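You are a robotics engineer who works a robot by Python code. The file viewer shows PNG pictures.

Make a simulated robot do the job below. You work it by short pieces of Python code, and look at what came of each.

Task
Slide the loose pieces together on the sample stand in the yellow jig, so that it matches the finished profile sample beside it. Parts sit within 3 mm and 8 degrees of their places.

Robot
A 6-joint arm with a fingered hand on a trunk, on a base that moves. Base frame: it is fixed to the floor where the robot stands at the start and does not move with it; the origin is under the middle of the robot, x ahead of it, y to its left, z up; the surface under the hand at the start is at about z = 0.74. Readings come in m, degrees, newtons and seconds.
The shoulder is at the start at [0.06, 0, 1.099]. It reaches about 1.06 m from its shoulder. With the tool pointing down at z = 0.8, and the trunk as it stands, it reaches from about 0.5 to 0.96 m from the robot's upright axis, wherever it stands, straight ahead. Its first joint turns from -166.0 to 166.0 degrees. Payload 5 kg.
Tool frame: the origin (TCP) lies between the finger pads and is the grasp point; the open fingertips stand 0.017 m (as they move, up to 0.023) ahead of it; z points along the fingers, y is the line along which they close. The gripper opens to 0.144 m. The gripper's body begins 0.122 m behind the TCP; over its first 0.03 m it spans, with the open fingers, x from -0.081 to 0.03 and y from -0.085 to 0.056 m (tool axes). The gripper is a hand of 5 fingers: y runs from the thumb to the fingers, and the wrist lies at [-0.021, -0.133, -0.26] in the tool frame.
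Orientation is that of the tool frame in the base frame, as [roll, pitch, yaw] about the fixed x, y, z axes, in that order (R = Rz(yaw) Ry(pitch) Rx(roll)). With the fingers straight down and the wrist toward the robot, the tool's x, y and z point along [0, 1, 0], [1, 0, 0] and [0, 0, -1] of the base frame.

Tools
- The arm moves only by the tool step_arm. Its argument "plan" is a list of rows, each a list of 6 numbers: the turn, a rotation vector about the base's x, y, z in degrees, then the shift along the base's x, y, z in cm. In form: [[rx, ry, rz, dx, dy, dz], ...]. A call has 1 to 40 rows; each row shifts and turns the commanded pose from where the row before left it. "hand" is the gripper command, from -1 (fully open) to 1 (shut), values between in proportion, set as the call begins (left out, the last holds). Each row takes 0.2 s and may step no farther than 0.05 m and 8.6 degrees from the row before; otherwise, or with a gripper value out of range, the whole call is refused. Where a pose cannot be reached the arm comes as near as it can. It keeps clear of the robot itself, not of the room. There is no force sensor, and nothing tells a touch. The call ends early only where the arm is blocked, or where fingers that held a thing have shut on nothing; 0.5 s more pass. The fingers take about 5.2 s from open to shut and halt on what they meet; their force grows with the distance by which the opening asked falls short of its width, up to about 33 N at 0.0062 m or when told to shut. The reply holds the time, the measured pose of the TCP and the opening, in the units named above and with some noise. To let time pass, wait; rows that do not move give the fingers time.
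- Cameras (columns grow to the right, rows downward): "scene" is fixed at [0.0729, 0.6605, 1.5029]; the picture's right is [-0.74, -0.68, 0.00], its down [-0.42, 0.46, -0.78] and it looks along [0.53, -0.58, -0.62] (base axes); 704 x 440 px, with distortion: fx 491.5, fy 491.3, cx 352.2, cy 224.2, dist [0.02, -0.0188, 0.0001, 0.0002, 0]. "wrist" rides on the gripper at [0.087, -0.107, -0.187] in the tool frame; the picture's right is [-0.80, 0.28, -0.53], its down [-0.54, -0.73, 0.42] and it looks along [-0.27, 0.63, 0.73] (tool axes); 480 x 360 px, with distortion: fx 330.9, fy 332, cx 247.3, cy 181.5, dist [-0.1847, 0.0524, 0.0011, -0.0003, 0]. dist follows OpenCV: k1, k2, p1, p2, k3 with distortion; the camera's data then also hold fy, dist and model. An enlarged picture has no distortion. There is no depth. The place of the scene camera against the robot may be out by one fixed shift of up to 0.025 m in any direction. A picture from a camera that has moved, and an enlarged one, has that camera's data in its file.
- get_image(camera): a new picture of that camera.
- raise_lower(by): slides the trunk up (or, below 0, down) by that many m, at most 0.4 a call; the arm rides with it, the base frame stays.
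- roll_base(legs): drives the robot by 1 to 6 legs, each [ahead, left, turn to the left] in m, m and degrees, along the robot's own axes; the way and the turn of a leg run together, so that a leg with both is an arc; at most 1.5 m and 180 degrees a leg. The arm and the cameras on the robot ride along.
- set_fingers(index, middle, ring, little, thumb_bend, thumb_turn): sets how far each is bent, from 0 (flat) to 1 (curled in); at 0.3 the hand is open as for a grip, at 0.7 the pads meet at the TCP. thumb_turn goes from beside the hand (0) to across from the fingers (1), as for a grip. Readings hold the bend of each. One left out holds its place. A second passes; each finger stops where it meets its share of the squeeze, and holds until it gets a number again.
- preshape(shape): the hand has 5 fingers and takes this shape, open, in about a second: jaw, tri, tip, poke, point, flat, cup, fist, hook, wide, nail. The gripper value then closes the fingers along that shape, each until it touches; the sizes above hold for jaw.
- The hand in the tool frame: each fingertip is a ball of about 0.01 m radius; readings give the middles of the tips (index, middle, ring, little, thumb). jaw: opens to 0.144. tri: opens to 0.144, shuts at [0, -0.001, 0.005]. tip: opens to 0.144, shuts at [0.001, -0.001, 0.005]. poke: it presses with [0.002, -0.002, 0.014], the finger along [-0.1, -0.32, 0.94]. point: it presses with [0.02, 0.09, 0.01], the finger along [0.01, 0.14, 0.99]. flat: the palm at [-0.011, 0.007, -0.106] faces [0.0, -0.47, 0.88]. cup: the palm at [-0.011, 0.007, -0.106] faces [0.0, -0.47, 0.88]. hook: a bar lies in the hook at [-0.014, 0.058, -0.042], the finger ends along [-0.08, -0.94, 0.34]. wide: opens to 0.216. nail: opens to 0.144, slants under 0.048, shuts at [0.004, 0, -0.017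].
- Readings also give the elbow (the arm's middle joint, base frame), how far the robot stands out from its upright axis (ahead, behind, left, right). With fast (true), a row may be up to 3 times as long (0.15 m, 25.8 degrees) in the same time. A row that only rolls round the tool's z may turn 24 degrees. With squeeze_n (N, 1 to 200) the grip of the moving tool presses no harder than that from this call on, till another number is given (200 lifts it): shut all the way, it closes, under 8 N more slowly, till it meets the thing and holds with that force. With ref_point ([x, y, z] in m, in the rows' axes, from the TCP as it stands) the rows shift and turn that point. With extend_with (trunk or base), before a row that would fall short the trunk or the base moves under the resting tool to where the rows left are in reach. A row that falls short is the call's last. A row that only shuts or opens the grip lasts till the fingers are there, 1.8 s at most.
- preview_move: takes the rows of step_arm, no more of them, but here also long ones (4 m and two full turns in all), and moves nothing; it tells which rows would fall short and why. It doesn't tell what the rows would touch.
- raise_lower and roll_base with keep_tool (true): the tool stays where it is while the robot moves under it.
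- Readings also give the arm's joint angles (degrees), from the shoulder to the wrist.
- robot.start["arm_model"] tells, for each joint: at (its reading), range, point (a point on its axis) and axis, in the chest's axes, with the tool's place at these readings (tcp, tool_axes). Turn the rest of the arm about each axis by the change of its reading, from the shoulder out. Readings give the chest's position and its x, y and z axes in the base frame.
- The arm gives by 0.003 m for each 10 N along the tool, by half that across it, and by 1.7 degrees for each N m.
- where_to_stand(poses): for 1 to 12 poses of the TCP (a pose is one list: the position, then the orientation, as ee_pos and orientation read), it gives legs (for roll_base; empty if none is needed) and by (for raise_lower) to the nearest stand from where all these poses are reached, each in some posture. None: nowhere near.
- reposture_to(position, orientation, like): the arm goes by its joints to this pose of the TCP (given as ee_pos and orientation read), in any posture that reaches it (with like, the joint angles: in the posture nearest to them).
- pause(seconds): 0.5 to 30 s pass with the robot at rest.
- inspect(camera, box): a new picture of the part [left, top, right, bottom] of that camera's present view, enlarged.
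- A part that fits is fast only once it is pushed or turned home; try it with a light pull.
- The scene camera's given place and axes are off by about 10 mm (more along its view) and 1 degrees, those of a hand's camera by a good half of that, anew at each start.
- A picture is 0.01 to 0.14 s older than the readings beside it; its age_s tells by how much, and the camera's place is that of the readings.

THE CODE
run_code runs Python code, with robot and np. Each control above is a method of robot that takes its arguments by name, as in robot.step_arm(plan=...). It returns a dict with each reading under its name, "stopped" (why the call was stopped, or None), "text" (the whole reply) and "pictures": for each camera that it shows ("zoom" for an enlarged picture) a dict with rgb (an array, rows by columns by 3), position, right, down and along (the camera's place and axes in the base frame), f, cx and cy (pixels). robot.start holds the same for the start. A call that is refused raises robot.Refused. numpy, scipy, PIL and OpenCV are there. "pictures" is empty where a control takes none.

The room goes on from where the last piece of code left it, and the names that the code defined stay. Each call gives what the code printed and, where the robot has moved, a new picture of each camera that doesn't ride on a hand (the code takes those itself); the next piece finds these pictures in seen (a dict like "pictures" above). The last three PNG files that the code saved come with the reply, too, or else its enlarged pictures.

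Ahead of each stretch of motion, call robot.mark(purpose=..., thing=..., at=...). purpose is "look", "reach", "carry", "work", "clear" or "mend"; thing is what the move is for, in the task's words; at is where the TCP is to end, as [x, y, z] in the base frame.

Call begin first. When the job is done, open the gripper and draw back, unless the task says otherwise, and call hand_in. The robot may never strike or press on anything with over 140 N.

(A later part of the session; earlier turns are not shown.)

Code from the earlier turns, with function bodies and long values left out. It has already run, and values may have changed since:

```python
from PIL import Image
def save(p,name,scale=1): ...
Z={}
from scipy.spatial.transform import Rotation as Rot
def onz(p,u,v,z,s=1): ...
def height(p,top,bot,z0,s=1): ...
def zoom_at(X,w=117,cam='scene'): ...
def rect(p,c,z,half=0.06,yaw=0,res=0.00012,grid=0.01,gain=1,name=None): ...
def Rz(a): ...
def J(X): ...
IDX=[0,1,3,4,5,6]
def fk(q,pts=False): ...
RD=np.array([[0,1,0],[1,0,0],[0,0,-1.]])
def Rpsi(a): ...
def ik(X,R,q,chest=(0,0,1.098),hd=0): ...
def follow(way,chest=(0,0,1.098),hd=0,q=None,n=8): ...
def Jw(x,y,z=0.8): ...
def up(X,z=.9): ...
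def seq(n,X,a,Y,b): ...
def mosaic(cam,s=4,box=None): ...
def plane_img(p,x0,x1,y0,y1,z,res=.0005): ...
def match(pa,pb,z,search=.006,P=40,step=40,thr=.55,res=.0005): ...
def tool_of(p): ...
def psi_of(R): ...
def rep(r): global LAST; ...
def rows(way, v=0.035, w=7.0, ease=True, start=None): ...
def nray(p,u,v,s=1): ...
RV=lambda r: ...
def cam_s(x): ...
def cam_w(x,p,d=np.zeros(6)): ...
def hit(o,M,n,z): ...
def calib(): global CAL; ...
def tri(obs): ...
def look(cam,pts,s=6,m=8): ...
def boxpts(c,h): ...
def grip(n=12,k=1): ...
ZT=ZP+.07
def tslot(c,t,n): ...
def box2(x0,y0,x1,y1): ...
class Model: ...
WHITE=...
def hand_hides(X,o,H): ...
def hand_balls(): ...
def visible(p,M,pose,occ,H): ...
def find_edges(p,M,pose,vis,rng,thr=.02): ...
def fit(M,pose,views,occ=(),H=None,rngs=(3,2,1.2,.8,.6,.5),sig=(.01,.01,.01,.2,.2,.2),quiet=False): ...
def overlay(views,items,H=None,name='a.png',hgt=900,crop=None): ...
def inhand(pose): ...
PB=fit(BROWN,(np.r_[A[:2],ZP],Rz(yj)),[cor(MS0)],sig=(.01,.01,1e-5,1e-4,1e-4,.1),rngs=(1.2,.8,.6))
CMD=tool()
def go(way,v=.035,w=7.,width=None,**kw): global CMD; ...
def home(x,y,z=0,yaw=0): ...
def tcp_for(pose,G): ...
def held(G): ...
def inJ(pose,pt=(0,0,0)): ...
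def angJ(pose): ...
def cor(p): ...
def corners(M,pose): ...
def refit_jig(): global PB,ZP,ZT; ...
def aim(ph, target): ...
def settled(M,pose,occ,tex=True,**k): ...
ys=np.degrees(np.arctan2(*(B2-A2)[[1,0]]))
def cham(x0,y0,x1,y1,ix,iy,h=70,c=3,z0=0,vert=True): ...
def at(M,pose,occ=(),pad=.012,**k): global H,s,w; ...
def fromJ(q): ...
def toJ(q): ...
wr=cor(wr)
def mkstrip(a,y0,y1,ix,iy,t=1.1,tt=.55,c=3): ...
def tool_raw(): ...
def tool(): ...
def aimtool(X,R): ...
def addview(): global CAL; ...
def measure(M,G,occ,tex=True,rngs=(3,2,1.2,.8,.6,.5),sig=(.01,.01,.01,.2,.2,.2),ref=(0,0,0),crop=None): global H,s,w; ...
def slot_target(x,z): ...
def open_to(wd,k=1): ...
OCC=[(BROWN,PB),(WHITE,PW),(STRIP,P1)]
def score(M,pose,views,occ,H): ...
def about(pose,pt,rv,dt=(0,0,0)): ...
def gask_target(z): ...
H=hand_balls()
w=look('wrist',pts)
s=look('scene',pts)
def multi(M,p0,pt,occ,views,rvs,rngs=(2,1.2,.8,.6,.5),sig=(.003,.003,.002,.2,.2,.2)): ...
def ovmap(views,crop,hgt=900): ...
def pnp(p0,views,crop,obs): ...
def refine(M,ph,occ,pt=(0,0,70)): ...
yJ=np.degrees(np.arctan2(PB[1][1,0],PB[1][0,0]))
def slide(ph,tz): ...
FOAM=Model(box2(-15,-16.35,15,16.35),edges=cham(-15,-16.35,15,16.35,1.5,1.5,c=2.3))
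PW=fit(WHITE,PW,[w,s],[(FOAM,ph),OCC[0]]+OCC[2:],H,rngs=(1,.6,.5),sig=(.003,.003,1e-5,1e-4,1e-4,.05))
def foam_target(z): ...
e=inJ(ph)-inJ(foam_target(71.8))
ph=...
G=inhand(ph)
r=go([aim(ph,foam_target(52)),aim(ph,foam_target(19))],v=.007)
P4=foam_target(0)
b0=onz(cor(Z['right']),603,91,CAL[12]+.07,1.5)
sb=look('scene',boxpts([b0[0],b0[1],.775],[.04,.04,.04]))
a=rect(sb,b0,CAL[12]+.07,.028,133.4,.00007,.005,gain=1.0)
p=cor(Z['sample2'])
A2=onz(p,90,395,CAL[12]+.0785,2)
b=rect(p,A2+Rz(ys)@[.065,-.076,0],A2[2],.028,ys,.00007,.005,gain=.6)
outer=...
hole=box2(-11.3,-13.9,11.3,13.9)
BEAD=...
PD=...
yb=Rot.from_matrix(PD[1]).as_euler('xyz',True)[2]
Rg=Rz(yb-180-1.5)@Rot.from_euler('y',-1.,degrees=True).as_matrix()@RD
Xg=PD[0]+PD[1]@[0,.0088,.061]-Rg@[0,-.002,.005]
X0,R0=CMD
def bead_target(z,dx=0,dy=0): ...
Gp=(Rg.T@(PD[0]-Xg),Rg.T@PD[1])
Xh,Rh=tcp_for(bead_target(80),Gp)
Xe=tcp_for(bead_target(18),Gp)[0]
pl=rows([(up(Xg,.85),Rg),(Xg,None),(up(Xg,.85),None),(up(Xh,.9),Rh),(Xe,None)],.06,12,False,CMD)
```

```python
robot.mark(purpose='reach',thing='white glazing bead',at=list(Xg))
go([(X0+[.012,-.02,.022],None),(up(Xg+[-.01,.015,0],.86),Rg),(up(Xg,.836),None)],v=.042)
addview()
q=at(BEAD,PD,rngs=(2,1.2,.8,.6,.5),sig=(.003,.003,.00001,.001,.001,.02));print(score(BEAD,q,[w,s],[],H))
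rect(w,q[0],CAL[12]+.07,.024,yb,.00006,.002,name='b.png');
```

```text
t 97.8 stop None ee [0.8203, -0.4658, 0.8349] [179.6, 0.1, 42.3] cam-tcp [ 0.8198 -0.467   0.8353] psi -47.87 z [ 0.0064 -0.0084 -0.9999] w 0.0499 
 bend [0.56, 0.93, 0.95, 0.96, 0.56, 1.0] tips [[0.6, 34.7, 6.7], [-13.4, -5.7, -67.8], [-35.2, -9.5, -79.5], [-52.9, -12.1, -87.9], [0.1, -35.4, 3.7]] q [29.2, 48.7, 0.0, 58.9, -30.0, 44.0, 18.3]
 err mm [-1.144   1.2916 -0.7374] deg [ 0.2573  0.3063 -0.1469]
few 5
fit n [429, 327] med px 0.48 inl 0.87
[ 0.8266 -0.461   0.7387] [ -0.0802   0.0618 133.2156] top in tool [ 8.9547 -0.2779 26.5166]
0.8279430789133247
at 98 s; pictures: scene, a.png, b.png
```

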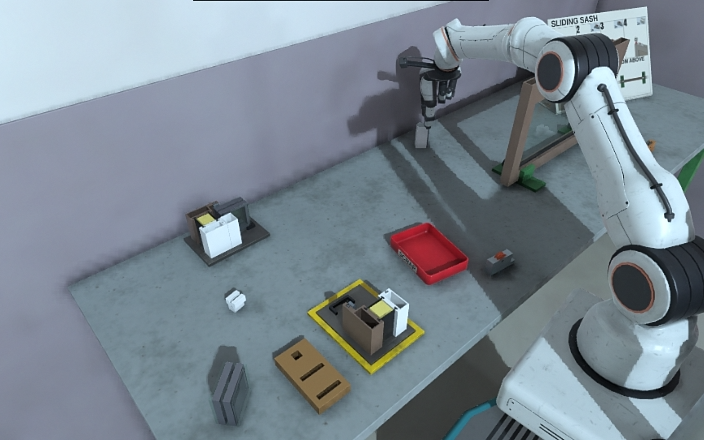

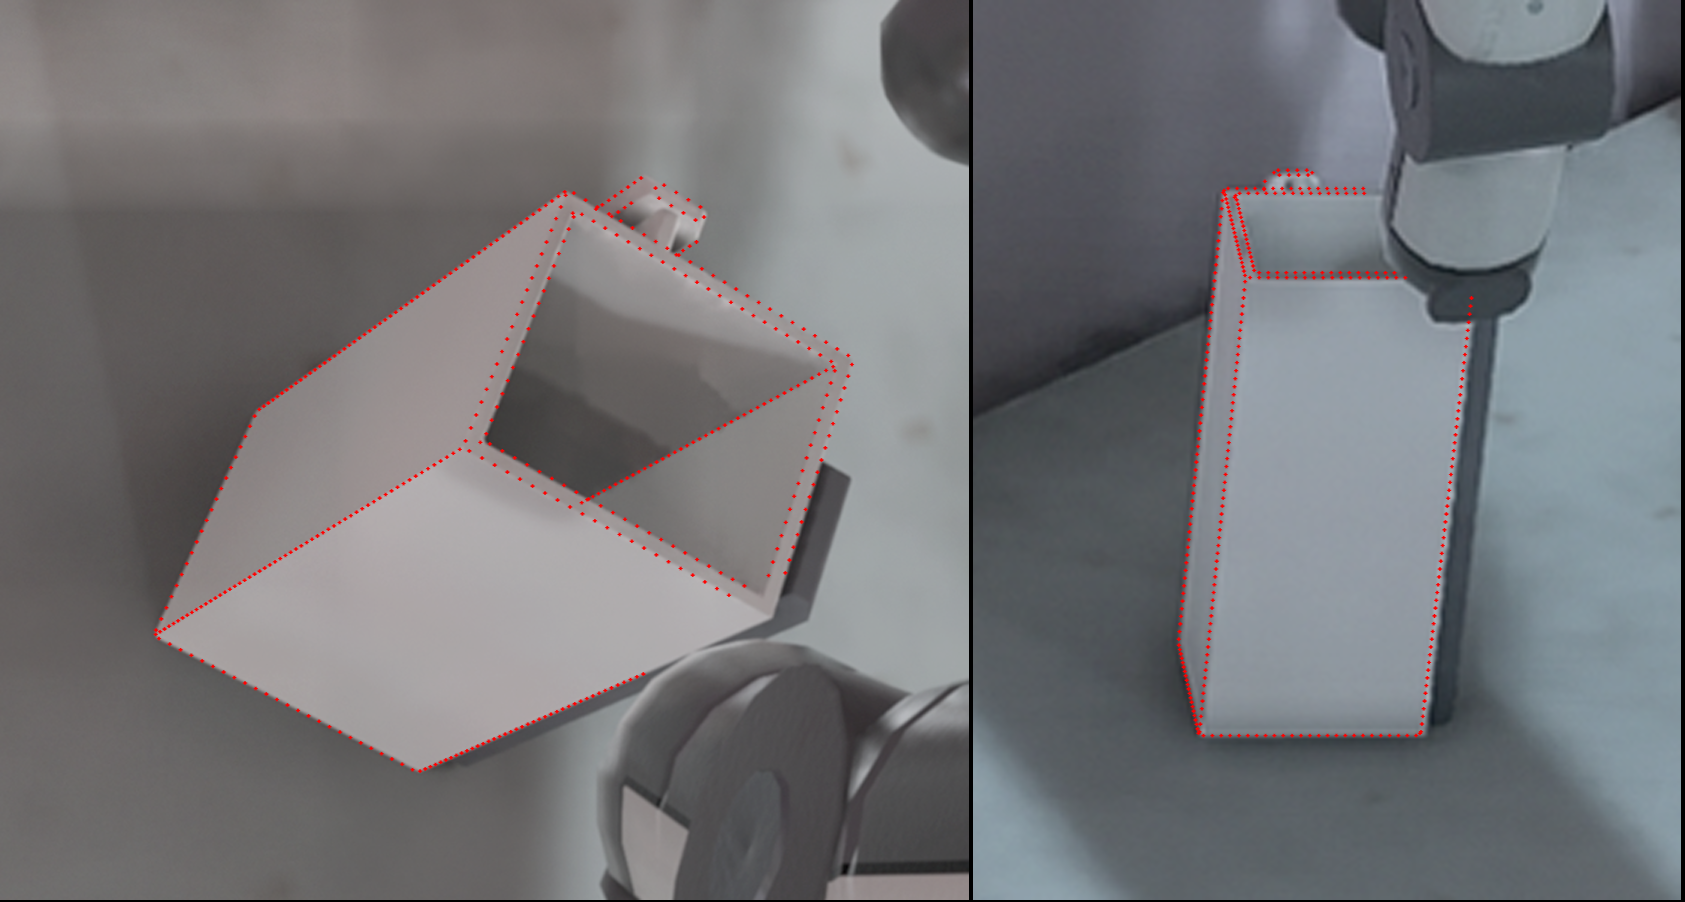

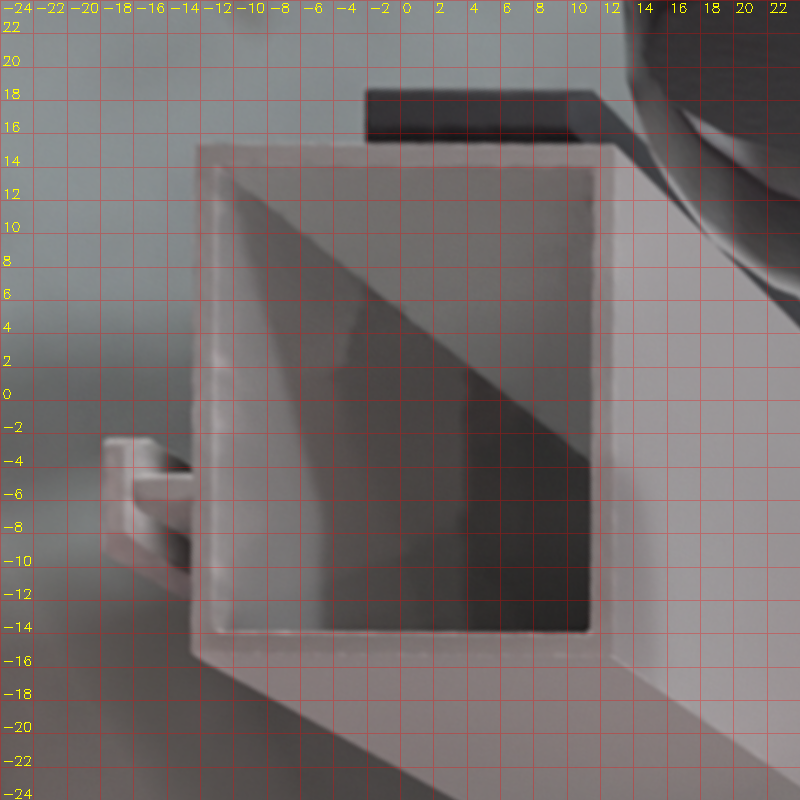

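```python
sj=look('scene',np.vstack([corners(m,p) for m,p in OCC]))
PW2=fit(WHITE,PW,[sj],[OCC[0]]+OCC[2:],rngs=(1,.6,.5),sig=(.003,.003,1e-5,1e-4,1e-4,.05));print(inJ(PW2),angJ(PW2));PW=PW2;OCC[1]=(WHITE,PW)
rect(sj,home(38,-46)[0],ZT,.05,yJ,.00011,name='b.png')
Xg=q[0]+q[1]@[0,.0088,.061]-Rg@[0,-.0015,.005]
go([aimtool(Xg,Rg)],v=.012)
q=at(BEAD,q,both=False,rngs=(2,1.2,.8,.6,.5),sig=(.003,.003,.0005,.003,.003,.02));sc=score(BEAD,q,[w],[],H);g=inhand(q);e=(g[0]+g[1]@[0,.0088,.061])*1000;print(sc,e)
if sc>.6 and abs(e[0])<1.5:
    grip(6)
    q=at(BEAD,q,both=False,rngs=(3,2,1.2,.8,.6,.5),sig=(.003,.003,.001,.05,.05,.1));print(inhand(q),score(BEAD,q,[w],[],H))
```

```text
fit n [470] med px 0.27 inl 0.98
[ -0.5254 -62.9788  -0.0778] [ 0.0101  0.1196 -0.1554]
t 99.2 stop None ee [0.821, -0.4672, 0.8047] [179.1, 0.2, 42.3] cam-tcp [ 0.8202 -0.4675  0.8064] psi -47.77 z [ 0.0082 -0.0146 -0.9999] w 0.0499 
 bend [0.56, 0.93, 0.95, 0.96, 0.56, 1.0] tips [[0.6, 34.7, 6.7], [-13.4, -5.7, -67.8], [-35.2, -9.5, -79.5], [-52.9, -12.1, -87.9], [0.1, -35.4, 3.7]] q [29.2, 50.2, 0.0, 60.8, -30.8, 39.8, 21.6]
 err mm [-1.9598  1.841   0.953 ] deg [ 0.1614  0.508  -0.2041]
fit n [410] med px 0.40 inl 0.85
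[ 0.8258 -0.4601  0.7407] [  0.0563   0.0803 133.1279] top in tool [ 9.1456 -1.7328 -4.3462]
0.8173076923076923 [ 0.3717 -1.7285  4.6792]
t 101.1 stop None ee [0.8214, -0.467, 0.8043] [179.1, 0.2, 42.3] cam-tcp [ 0.8206 -0.4673  0.806 ] psi -47.77 z [ 0.0079 -0.0146 -0.9999] w 0.0211 
 bend [0.64, 0.96, 0.97, 0.99, 0.63, 1.0] tips [[1.0, 19.0, 5.5], [-12.1, -5.4, -73.1], [-35.8, -9.9, -84.5], [-51.4, -11.6, -93.2], [-0.4, -23.9, 4.2]] q [29.2, 50.3, 0.0, 60.7, -30.8, 39.9, 21.7]
fit n [361] med px 0.28 inl 0.90
[ 0.8254 -0.4597  0.7404] [  0.2005   0.0489 133.6823] top in tool [ 8.8785 -2.3948 -4.435 ]
(array([ 0.0089, -0.0035,  0.0656]), array([[-0.0255, -0.9997, -0.0005],
       [-0.9996,  0.0255,  0.0152],
       [-0.0152,  0.0009, -0.9999]])) 0.8708791208791209
at 101 s; pictures: scene, b.png, a.png
```

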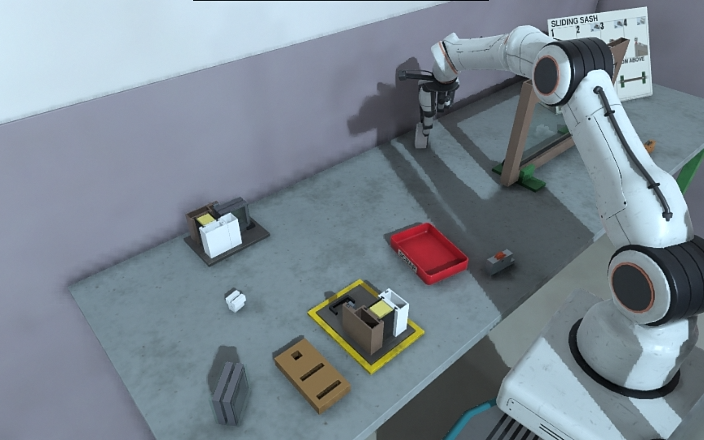

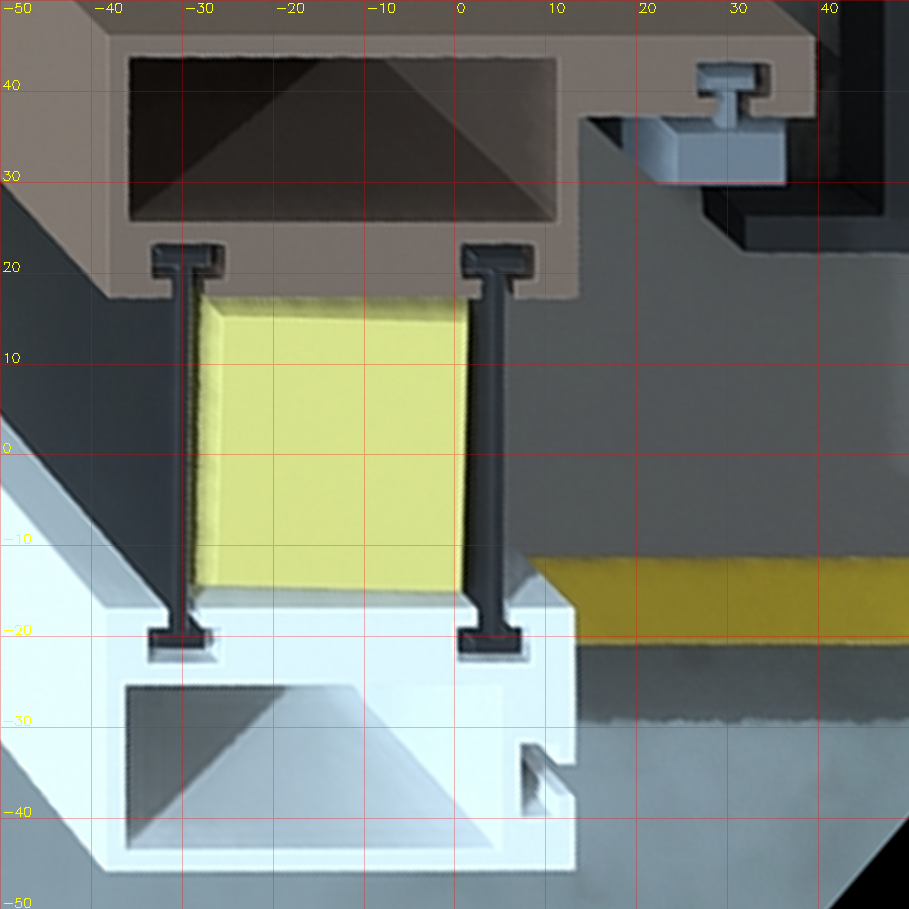

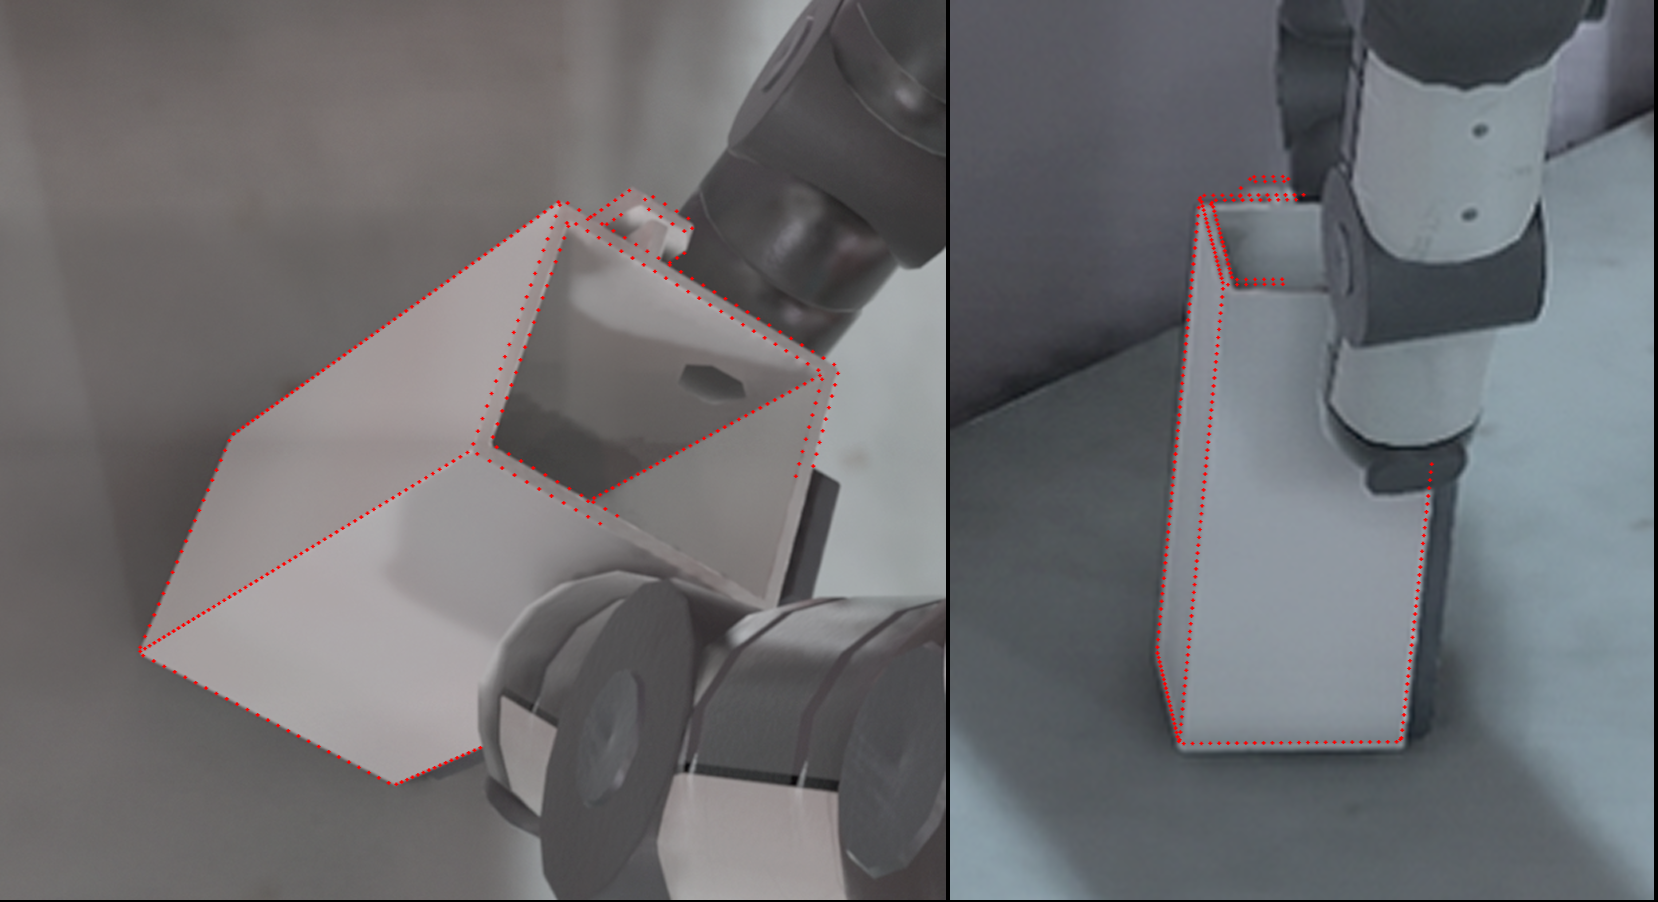

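```python
G=inhand(q);X0,R0=CMD
Xh,Rh=tcp_for(bead_target(80),G)
robot.mark(purpose='carry',thing='white glazing bead',at=list(tcp_for(bead_target(19),G)[0]))
go([(up(X0+[-.005,.005,0],.855),None),(up(X0*.85+Xh*.15,.885),Rz(-10)@R0),(up(Xh,.905),Rh),(Xh,None)],v=.033,w=6.5)
ph=measure(BEAD,G,OCC);print(inhand(ph)[0],score(BEAD,ph,[w,s],OCC,H));print(inJ(bead_target(72)),angJ(bead_target(72)))
```

```text
t 107.7 stop None ee [0.4929, 0.147, 0.8938] [179.5, 0.2, -98.0] cam-tcp [0.4924 0.1463 0.8929] psi 171.89 z [-0.0101  0.0028 -0.9999] w 0.0216 
 bend [0.64, 1.0, 1.0, 1.0, 0.63, 1.0] tips [[1.0, 19.0, 5.5], [-12.0, -3.6, -82.2], [-36.0, -6.1, -92.8], [-52.5, -7.8, -100.7], [0.0, -23.2, 3.9]] q [-19.7, 21.8, 0.0, 93.3, -25.3, 122.1, 163.1]
 err mm [-0.361   1.5545  0.052 ] deg [ 0.0153 -0.2799 -0.2014]
matches 54 inliers 53 rms mm 0.22 mean shift [2.0083 3.6997]
view corr [ 0.6604 -0.7619  1.4485  0.7139 -0.8496 -1.0137]
fit n [321, 240] med px 0.60 inl 0.86
brown check [-0.0081  0.1548  0.0011]
brown check [-0.1023  0.0451  0.0012]
part [ 64.1046 -74.8119  80.5505] [ 0.6017 -0.1667 -0.413 ]
[ 0.0081 -0.0027  0.0663] 0.6427525622254758
[ 64.3343 -76.5615  71.7844] [ 0.      0.     -0.1554]
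at 108 s; pictures: scene, a.png
```

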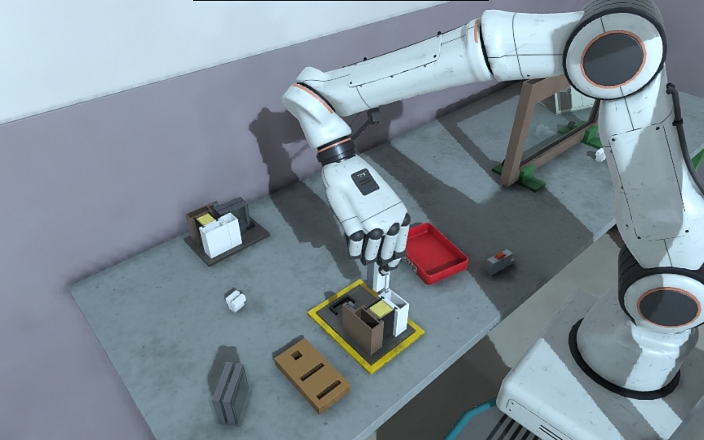

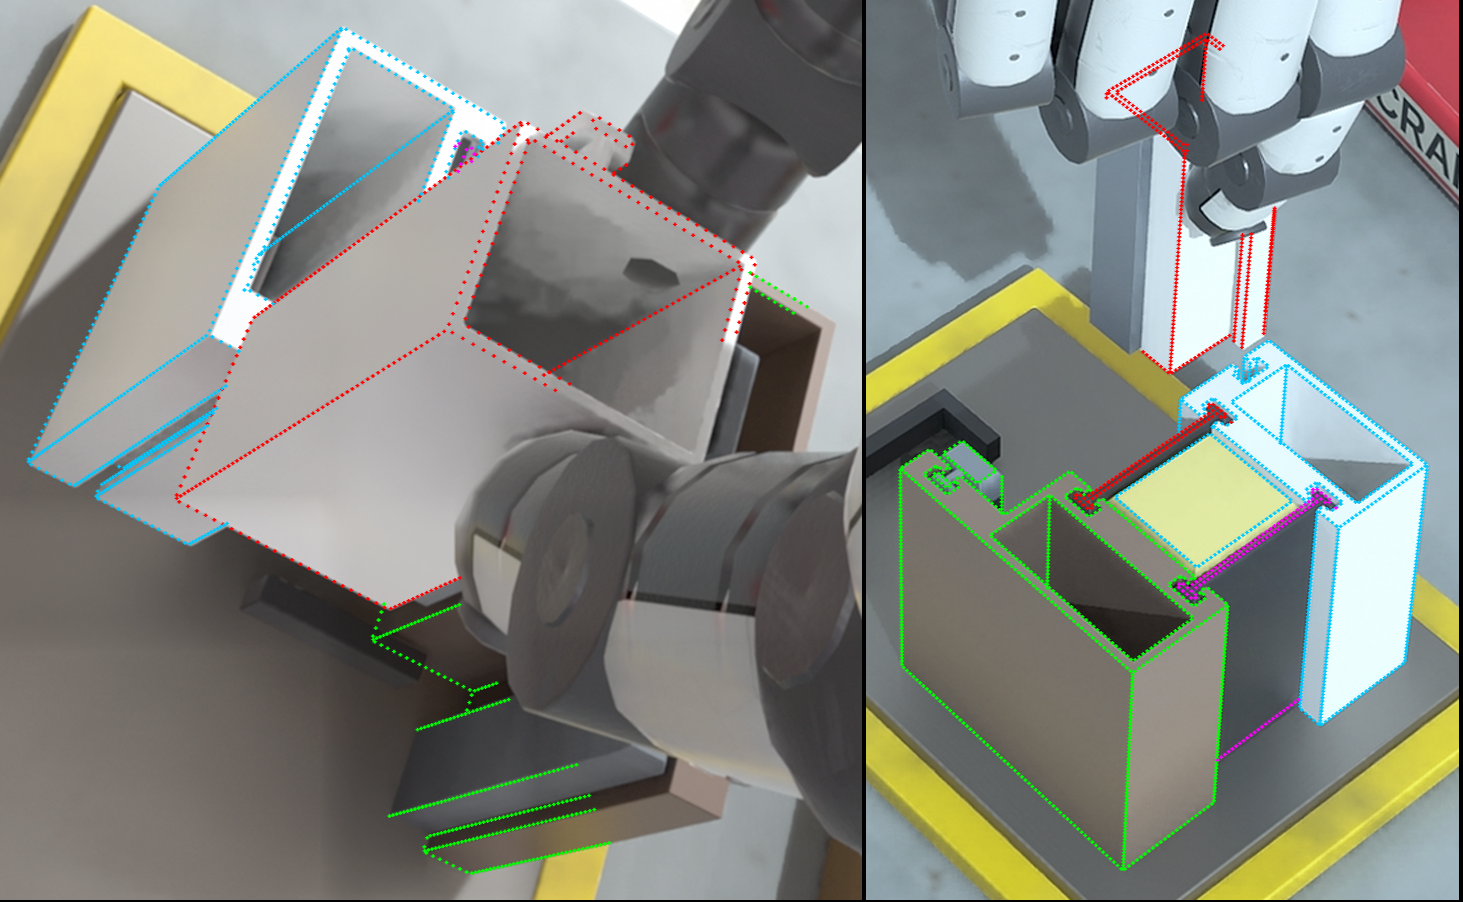

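```python
_hb=hand_balls
def hand_balls():
    X,R=tool();H=_hb();T=np.array(LAST['fingertips'])
    for i in range(1,4):
        if T[i,2]<-.03:H+=[(X+R@np.array([T[i,0],y,z]),.014) for y,z in[(.045,-.06),(.04,-.045),(.03,-.033),(.015,-.04),(0,-.05),(-.008,-.065)]]
    return H
def wcheck(M,ph):
    for p in(w,s):
        q=fit(WHITE,PW,[p],[(M,ph),OCC[0]]+OCC[2:],H,rngs=(1,.6,.5),sig=(.003,.003,1e-5,1e-4,1e-4,1e-4),quiet=True);print('white check',inJ(q)-inJ(PW))
H=hand_balls();ph=fit(BEAD,ph,[w,s],OCC,H,rngs=(1,.6,.5));print(inJ(ph),angJ(ph));wcheck(BEAD,ph)
G=inhand(ph)
go([aim(ph,bead_target(76,.3)),aim(ph,bead_target(72.5,.3))],v=.004)
ph=measure(BEAD,G,OCC,rngs=(1.5,1,.8,.6,.5),crop=np.array(boxpts(home(56,-78,75)[0],[.02,.018,.008])));wcheck(BEAD,ph);print(inJ(bead_target(72,.3)))
```

```text
fit n [321, 188] med px 0.60 inl 0.88
[ 64.0962 -74.8043  80.5224] [ 0.6037 -0.1742 -0.4098]
white check [-0.0787  0.2172  0.0018]
white check [ 0.0215 -0.0022  0.0008]
t 109.1 stop None ee [0.493, 0.1464, 0.8846] [179.3, -0.5, -97.6] cam-tcp [0.4936 0.145  0.8834] psi 172.23 z [-0.0133 -0.0067 -0.9999] w 0.0216 
 bend [0.64, 1.0, 1.0, 1.0, 0.63, 1.0] tips [[1.0, 19.0, 5.5], [-12.0, -3.6, -82.2], [-36.0, -6.1, -92.8], [-52.5, -7.8, -100.7], [0.0, -23.2, 3.9]] q [-19.9, 22.7, 0.0, 93.5, -25.2, 121.1, 163.5]
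 err mm [ 0.2555  1.4381 -1.0799] deg [ 0.0525 -0.3401 -0.1049]
matches 58 inliers 56 rms mm 0.22 mean shift [3.243  3.0365]
view corr [-0.441  -0.1027  1.4534 -0.1775  0.242  -0.4839]
fit n [314, 181] med px 0.58 inl 0.88
brown check [-0.1018  0.2774  0.0003]
brown check [-0.1064  0.0489  0.001 ]
part [ 64.1965 -76.0786  71.2168] [ 0.0223 -0.0333 -0.0484]
white check [-0.0793  0.3011  0.002 ]
white check [0.0109 0.0073 0.0008]
[ 64.6343 -76.5624  71.7837]
at 109 s; pictures: scene, a.png
```

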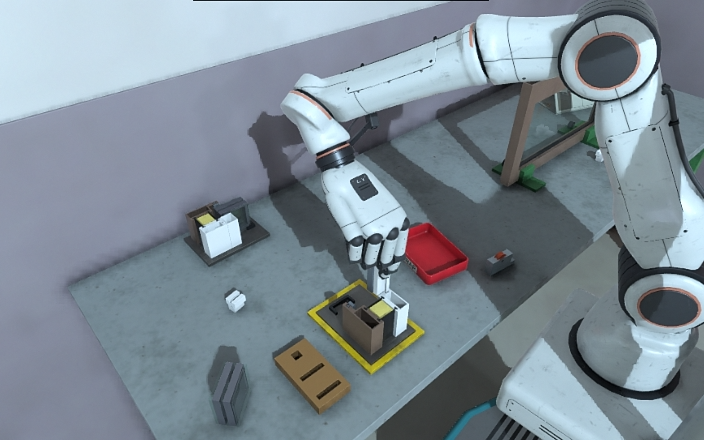

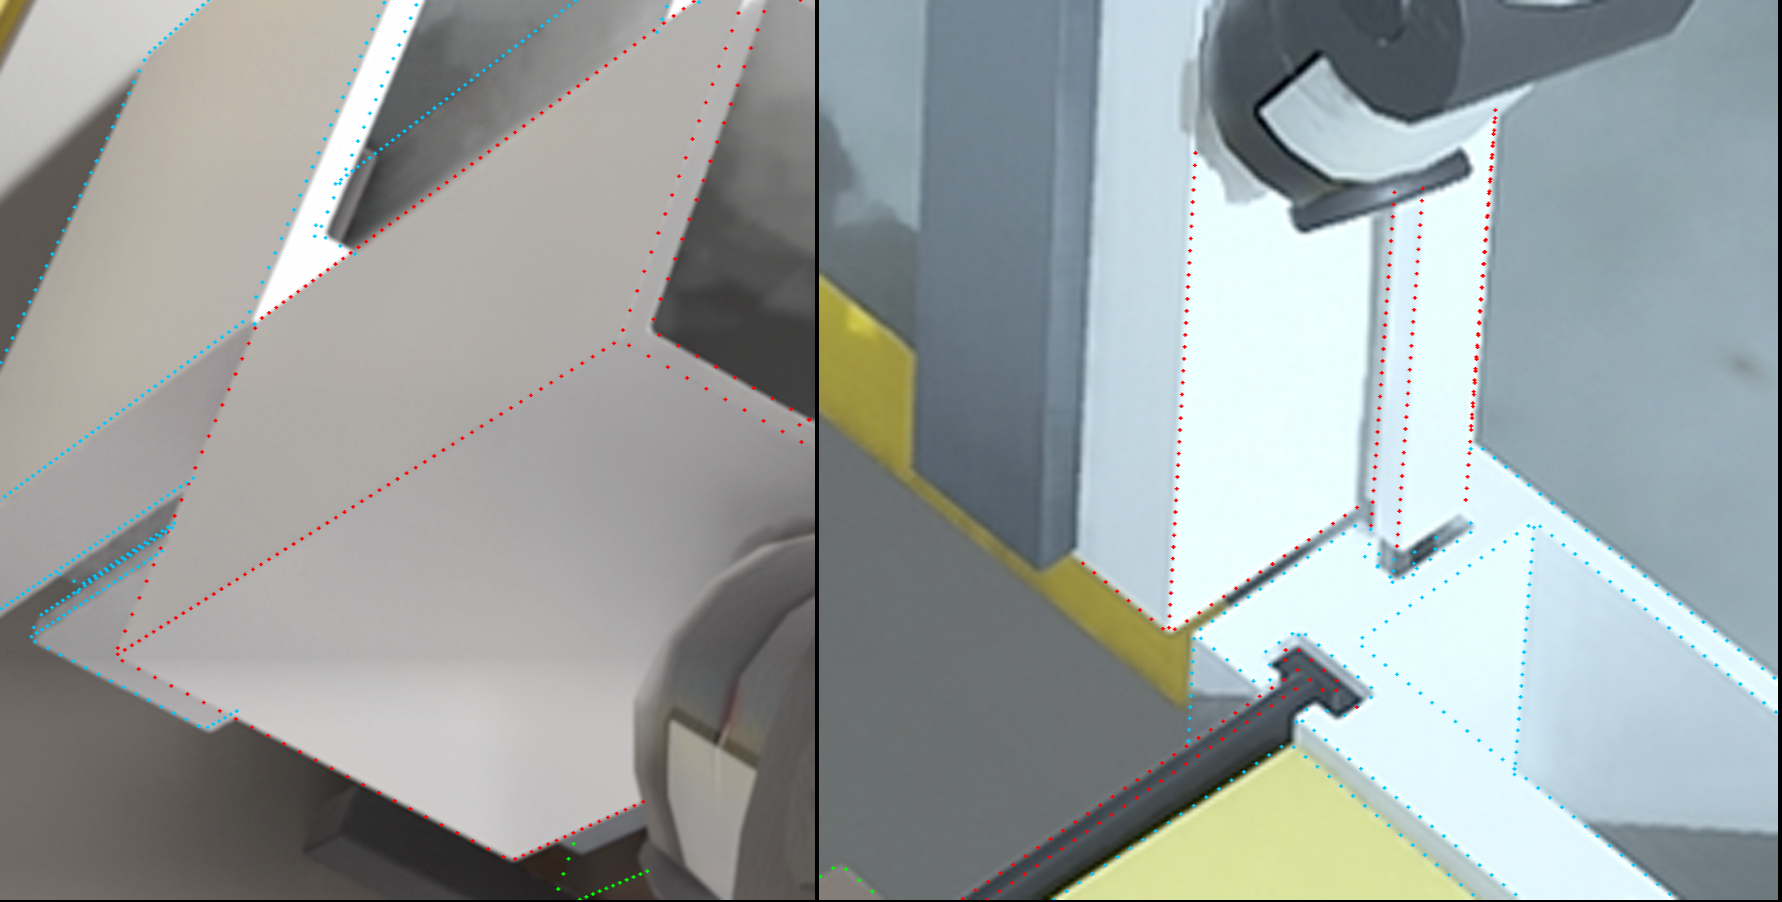

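```python
G=inhand(ph)
robot.mark(purpose='work',thing='white glazing bead',at=list(aim(ph,bead_target(21))[0]))
go([aim(ph,bead_target(70.5,.25,.2)),aim(ph,bead_target(60,.15,.2))],v=.0028)
ph=measure(BEAD,G,OCC,rngs=(2,1.5,1,.8,.6,.5));wcheck(BEAD,ph);print(inhand(ph)[0])
```

```text
t 110.8 stop None ee [0.4943, 0.1451, 0.8721] [179.3, -0.5, -97.6] cam-tcp [0.4938 0.1448 0.8724] psi 172.24 z [-0.0141 -0.0076 -0.9999] w 0.0216 
 bend [0.64, 1.0, 1.0, 1.0, 0.63, 1.0] tips [[1.0, 19.0, 5.5], [-12.0, -3.6, -82.2], [-36.0, -6.1, -92.8], [-52.5, -7.8, -100.7], [0.0, -23.2, 3.9]] q [-19.9, 23.4, 0.0, 94.2, -24.2, 119.1, 164.2]
 err mm [ 0.1665  1.5465 -0.6507] deg [ 0.0214 -0.3286  0.0152]
matches 57 inliers 55 rms mm 0.24 mean shift [2.7245 3.4409]
view corr [-0.1901 -0.5405  0.9409  1.0298  0.2905 -0.6097]
fit n [308, 135] med px 0.56 inl 0.87
brown check [-0.0748  0.2072  0.0006]
brown check [-0.0955  0.0443  0.0012]
part [ 64.7177 -76.6271  59.9228] [ 0.117   0.0882 -0.1051]
white check [-0.2387  0.2633  0.0015]
white check [0.0017 0.005  0.0006]
[ 0.0081 -0.0028  0.066 ]
at 111 s; pictures: scene, a.png
```

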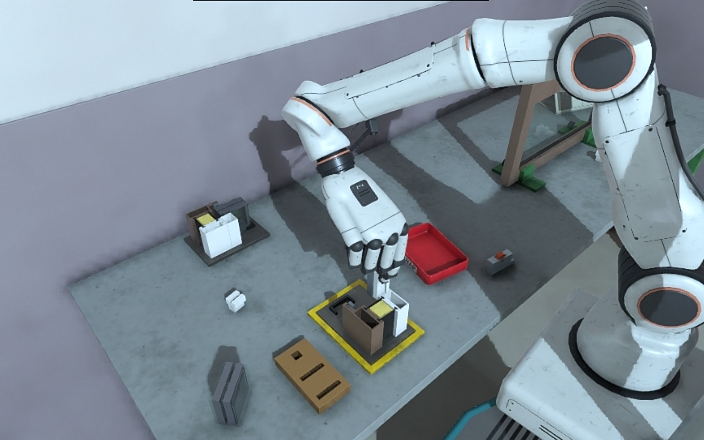

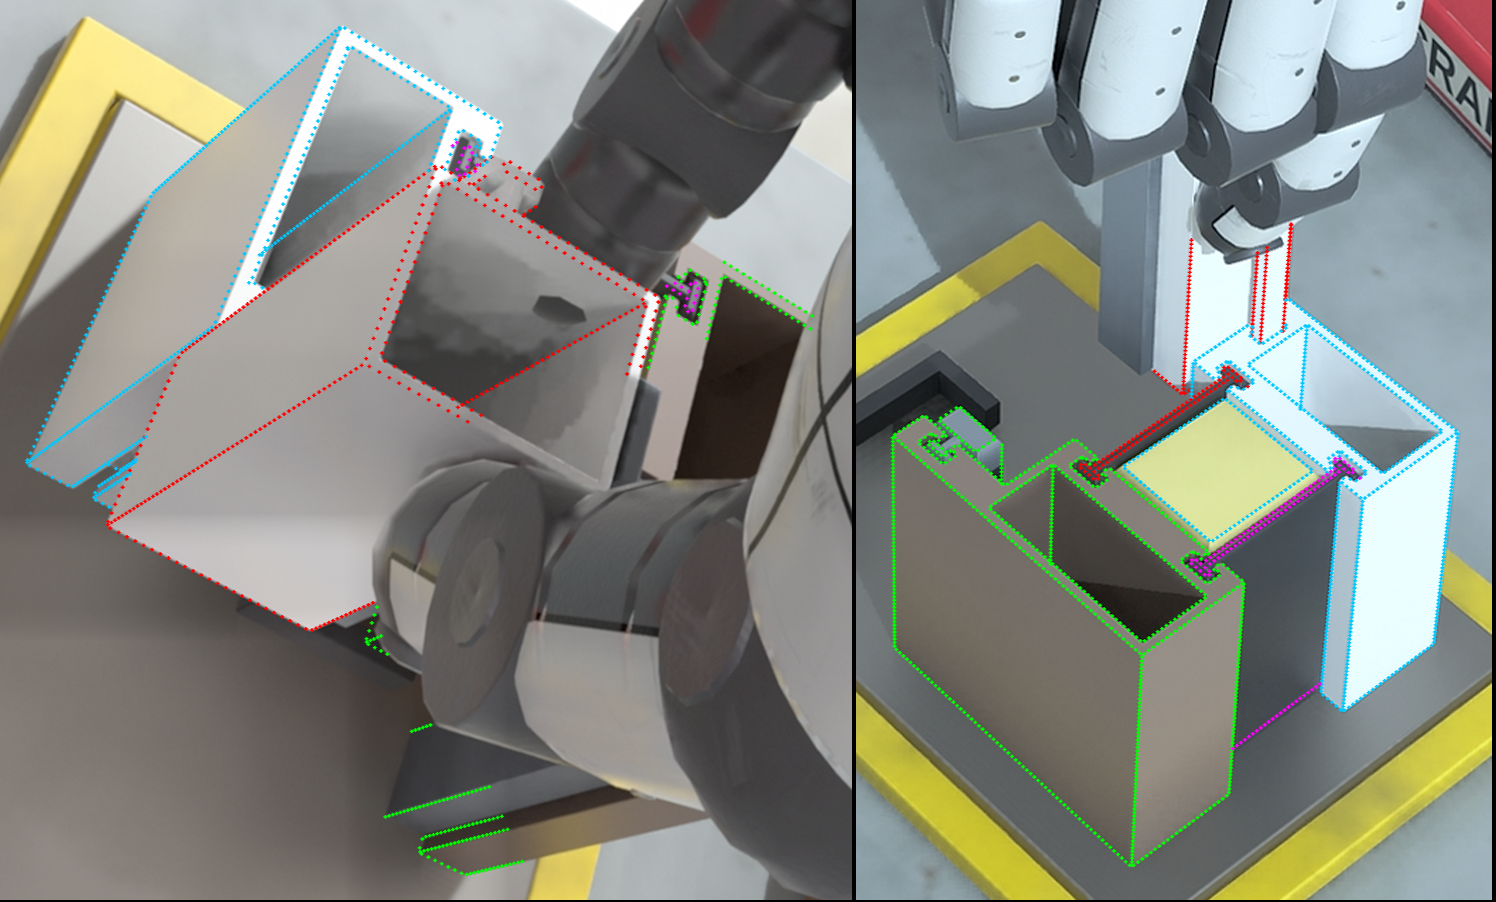

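```python
G=inhand(ph)
r=go([aim(ph,bead_target(23,0,.1))],v=.007)
assert r['stopped'] is None and tool()[0][2]-CMD[0][2]<.003
robot.mark(purpose='clear',thing='white glazing bead',at=list(CMD[0]))
open_to(.048)
P5=settled(BEAD,bead_target(0),OCC,rngs=(2,1.5,.8,.6,.5),sig=(.002,.002,.002,.02,.02,.05));wcheck(BEAD,P5)
q=fit(FOAM,P4,[w,s],OCC[:-1]+[(BEAD,P5)],H,rngs=(1.2,.8,.6),sig=(.002,.002,.002,1e-4,1e-4,.05));print('foam',inJ(q),angJ(q))
```

```text
t 112.7 stop None ee [0.4937, 0.1473, 0.8357] [179.4, -0.5, -97.8] cam-tcp [0.4925 0.1466 0.8367] psi 172.24 z [-0.014  -0.0071 -0.9999] w 0.022 
 bend [0.65, 1.0, 1.0, 1.0, 0.63, 1.0] tips [[1.9, 17.4, 5.5], [-12.0, -3.6, -82.2], [-36.0, -6.1, -92.8], [-52.5, -7.8, -100.7], [-0.3, -23.6, 3.8]] q [-20.0, 25.8, 0.0, 96.2, -20.7, 112.7, 166.6]
 err mm [-0.7557  2.8986  0.7448] deg [ 0.1755 -0.2612  0.0576]
t 114.9 stop None ee [0.4928, 0.1478, 0.8366] [179.2, -0.5, -97.7] cam-tcp [0.4912 0.1455 0.8359] psi 172.22 z [-0.0188 -0.0078 -0.9998] w 0.0475 
 bend [0.56, 0.93, 0.95, 0.96, 0.57, 1.0] tips [[-0.6, 34.6, 6.1], [-12.7, -4.9, -67.1], [-35.1, -10.1, -78.5], [-51.0, -12.8, -87.8], [0.1, -35.1, 4.4]] q [-20.0, 25.9, 0.0, 96.2, -20.8, 112.9, 166.4]
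matches 51 inliers 50 rms mm 0.24 mean shift [1.5869 2.25  ]
view corr [ 1.0279  0.2231  0.9524  1.4494 -1.7381 -0.2979]
fit n [368, 8] med px 0.39 inl 0.95
brown check [-0.1393  0.1128  0.    ]
brown check [-0.1326  0.0754  0.0008]
part [ 64.7923 -75.9938   0.8684] [ 0.0323  0.031  -0.2953]
white check [-0.3099  0.165   0.004 ]
white check [-0.0272  0.0285  0.0003]
fit n [60, 92] med px 0.29 inl 0.97
foam [ 25.5262 -45.6214   0.2704] [ 0.0002  0.0005 -1.3409]
at 115 s; pictures: scene, a.png
```

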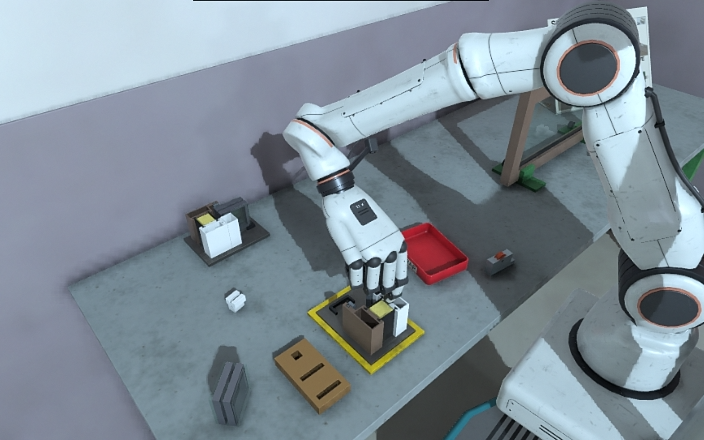

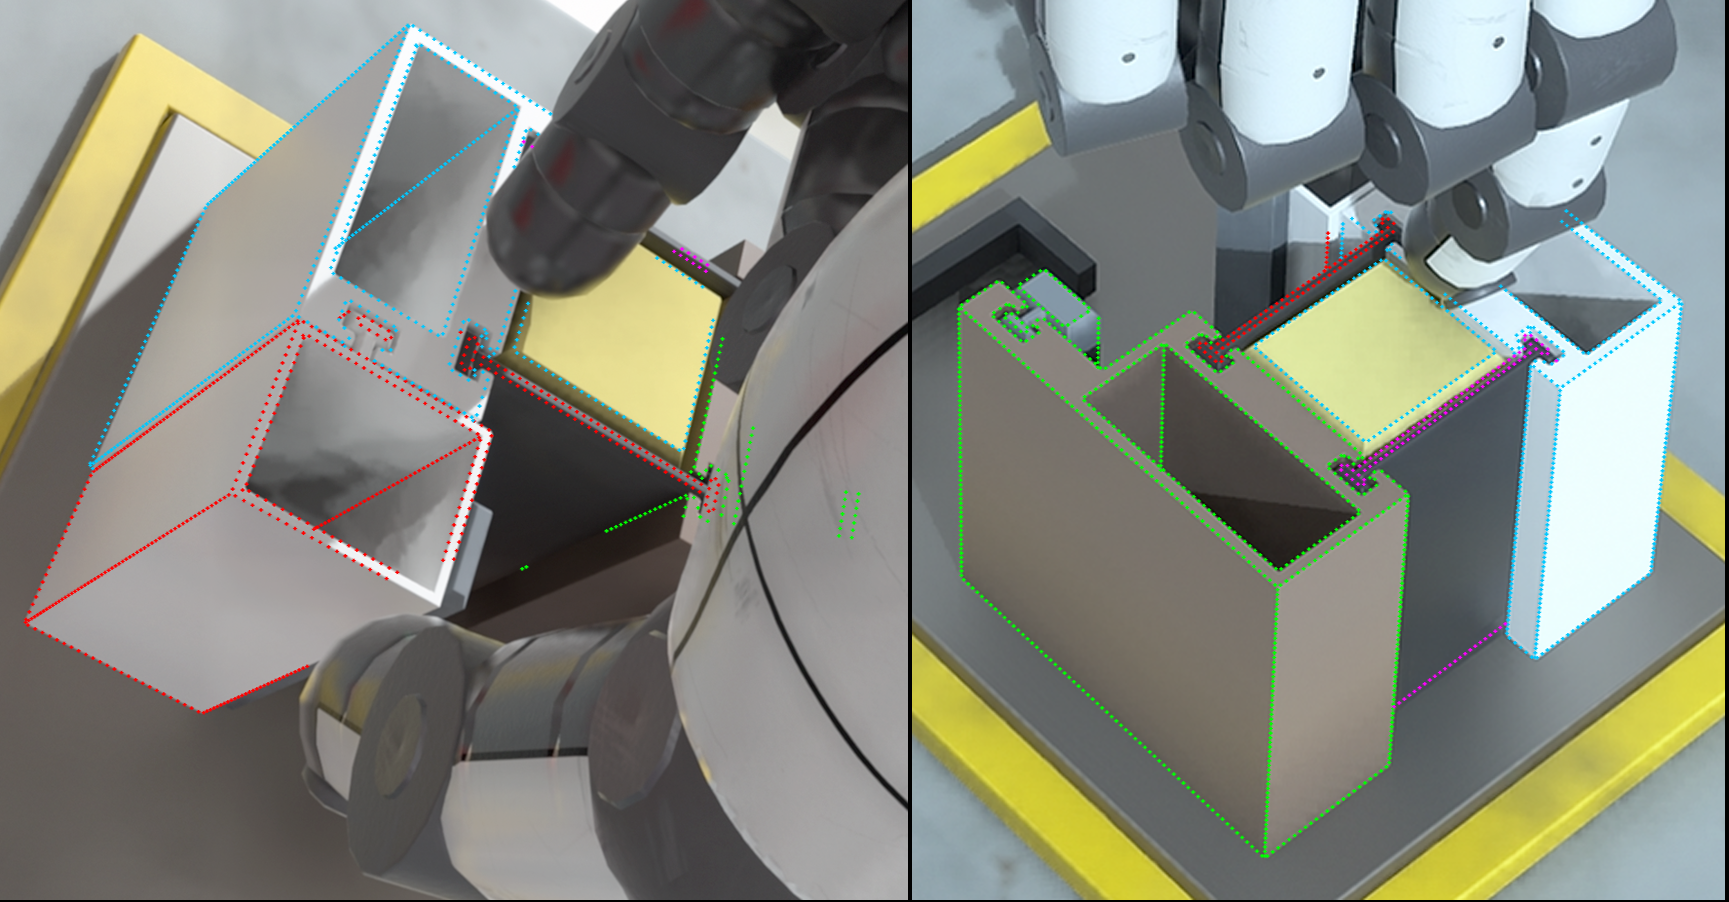

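```python
P5=bead_target(0);OCC.append((BEAD,P5))
sgl=look('scene',boxpts([.545,.44,.775],[.045,.045,.036]))
print(height(cor(Z['glass']),(510,530),(535,624),CAL[12],1.5))
zg=CAL[12]+.07;gc=onz(cor(Z['glass']),497,445,zg,1.5);print(gc)
a=rect(sgl,gc,zg,.042,-53.6,.0001,.005,gain=1.3);b=rect(cor(wr),gc,zg,.042,-53.6,.0001,.005,gain=1.3)
Image.fromarray(np.hstack([a,b])).save('a.png')
ssm=look('scene',boxpts(A2+Rz(ys)@[.07,-.046,-.035],[.055,.075,.04]))
rect(ssm,A2+Rz(ys)@[.093,-.037,0],A2[2],.045,ys,.0001,.005,gain=1.5,name='b.png');save(sgl,'c.png',1.6)
```

```text
(array([0.5122, 0.4609, 0.7387]), array([0.5121, 0.4608, 0.8047]))
[0.542  0.4438 0.8087]
at 115 s; pictures: a.png, b.png, c.png
```

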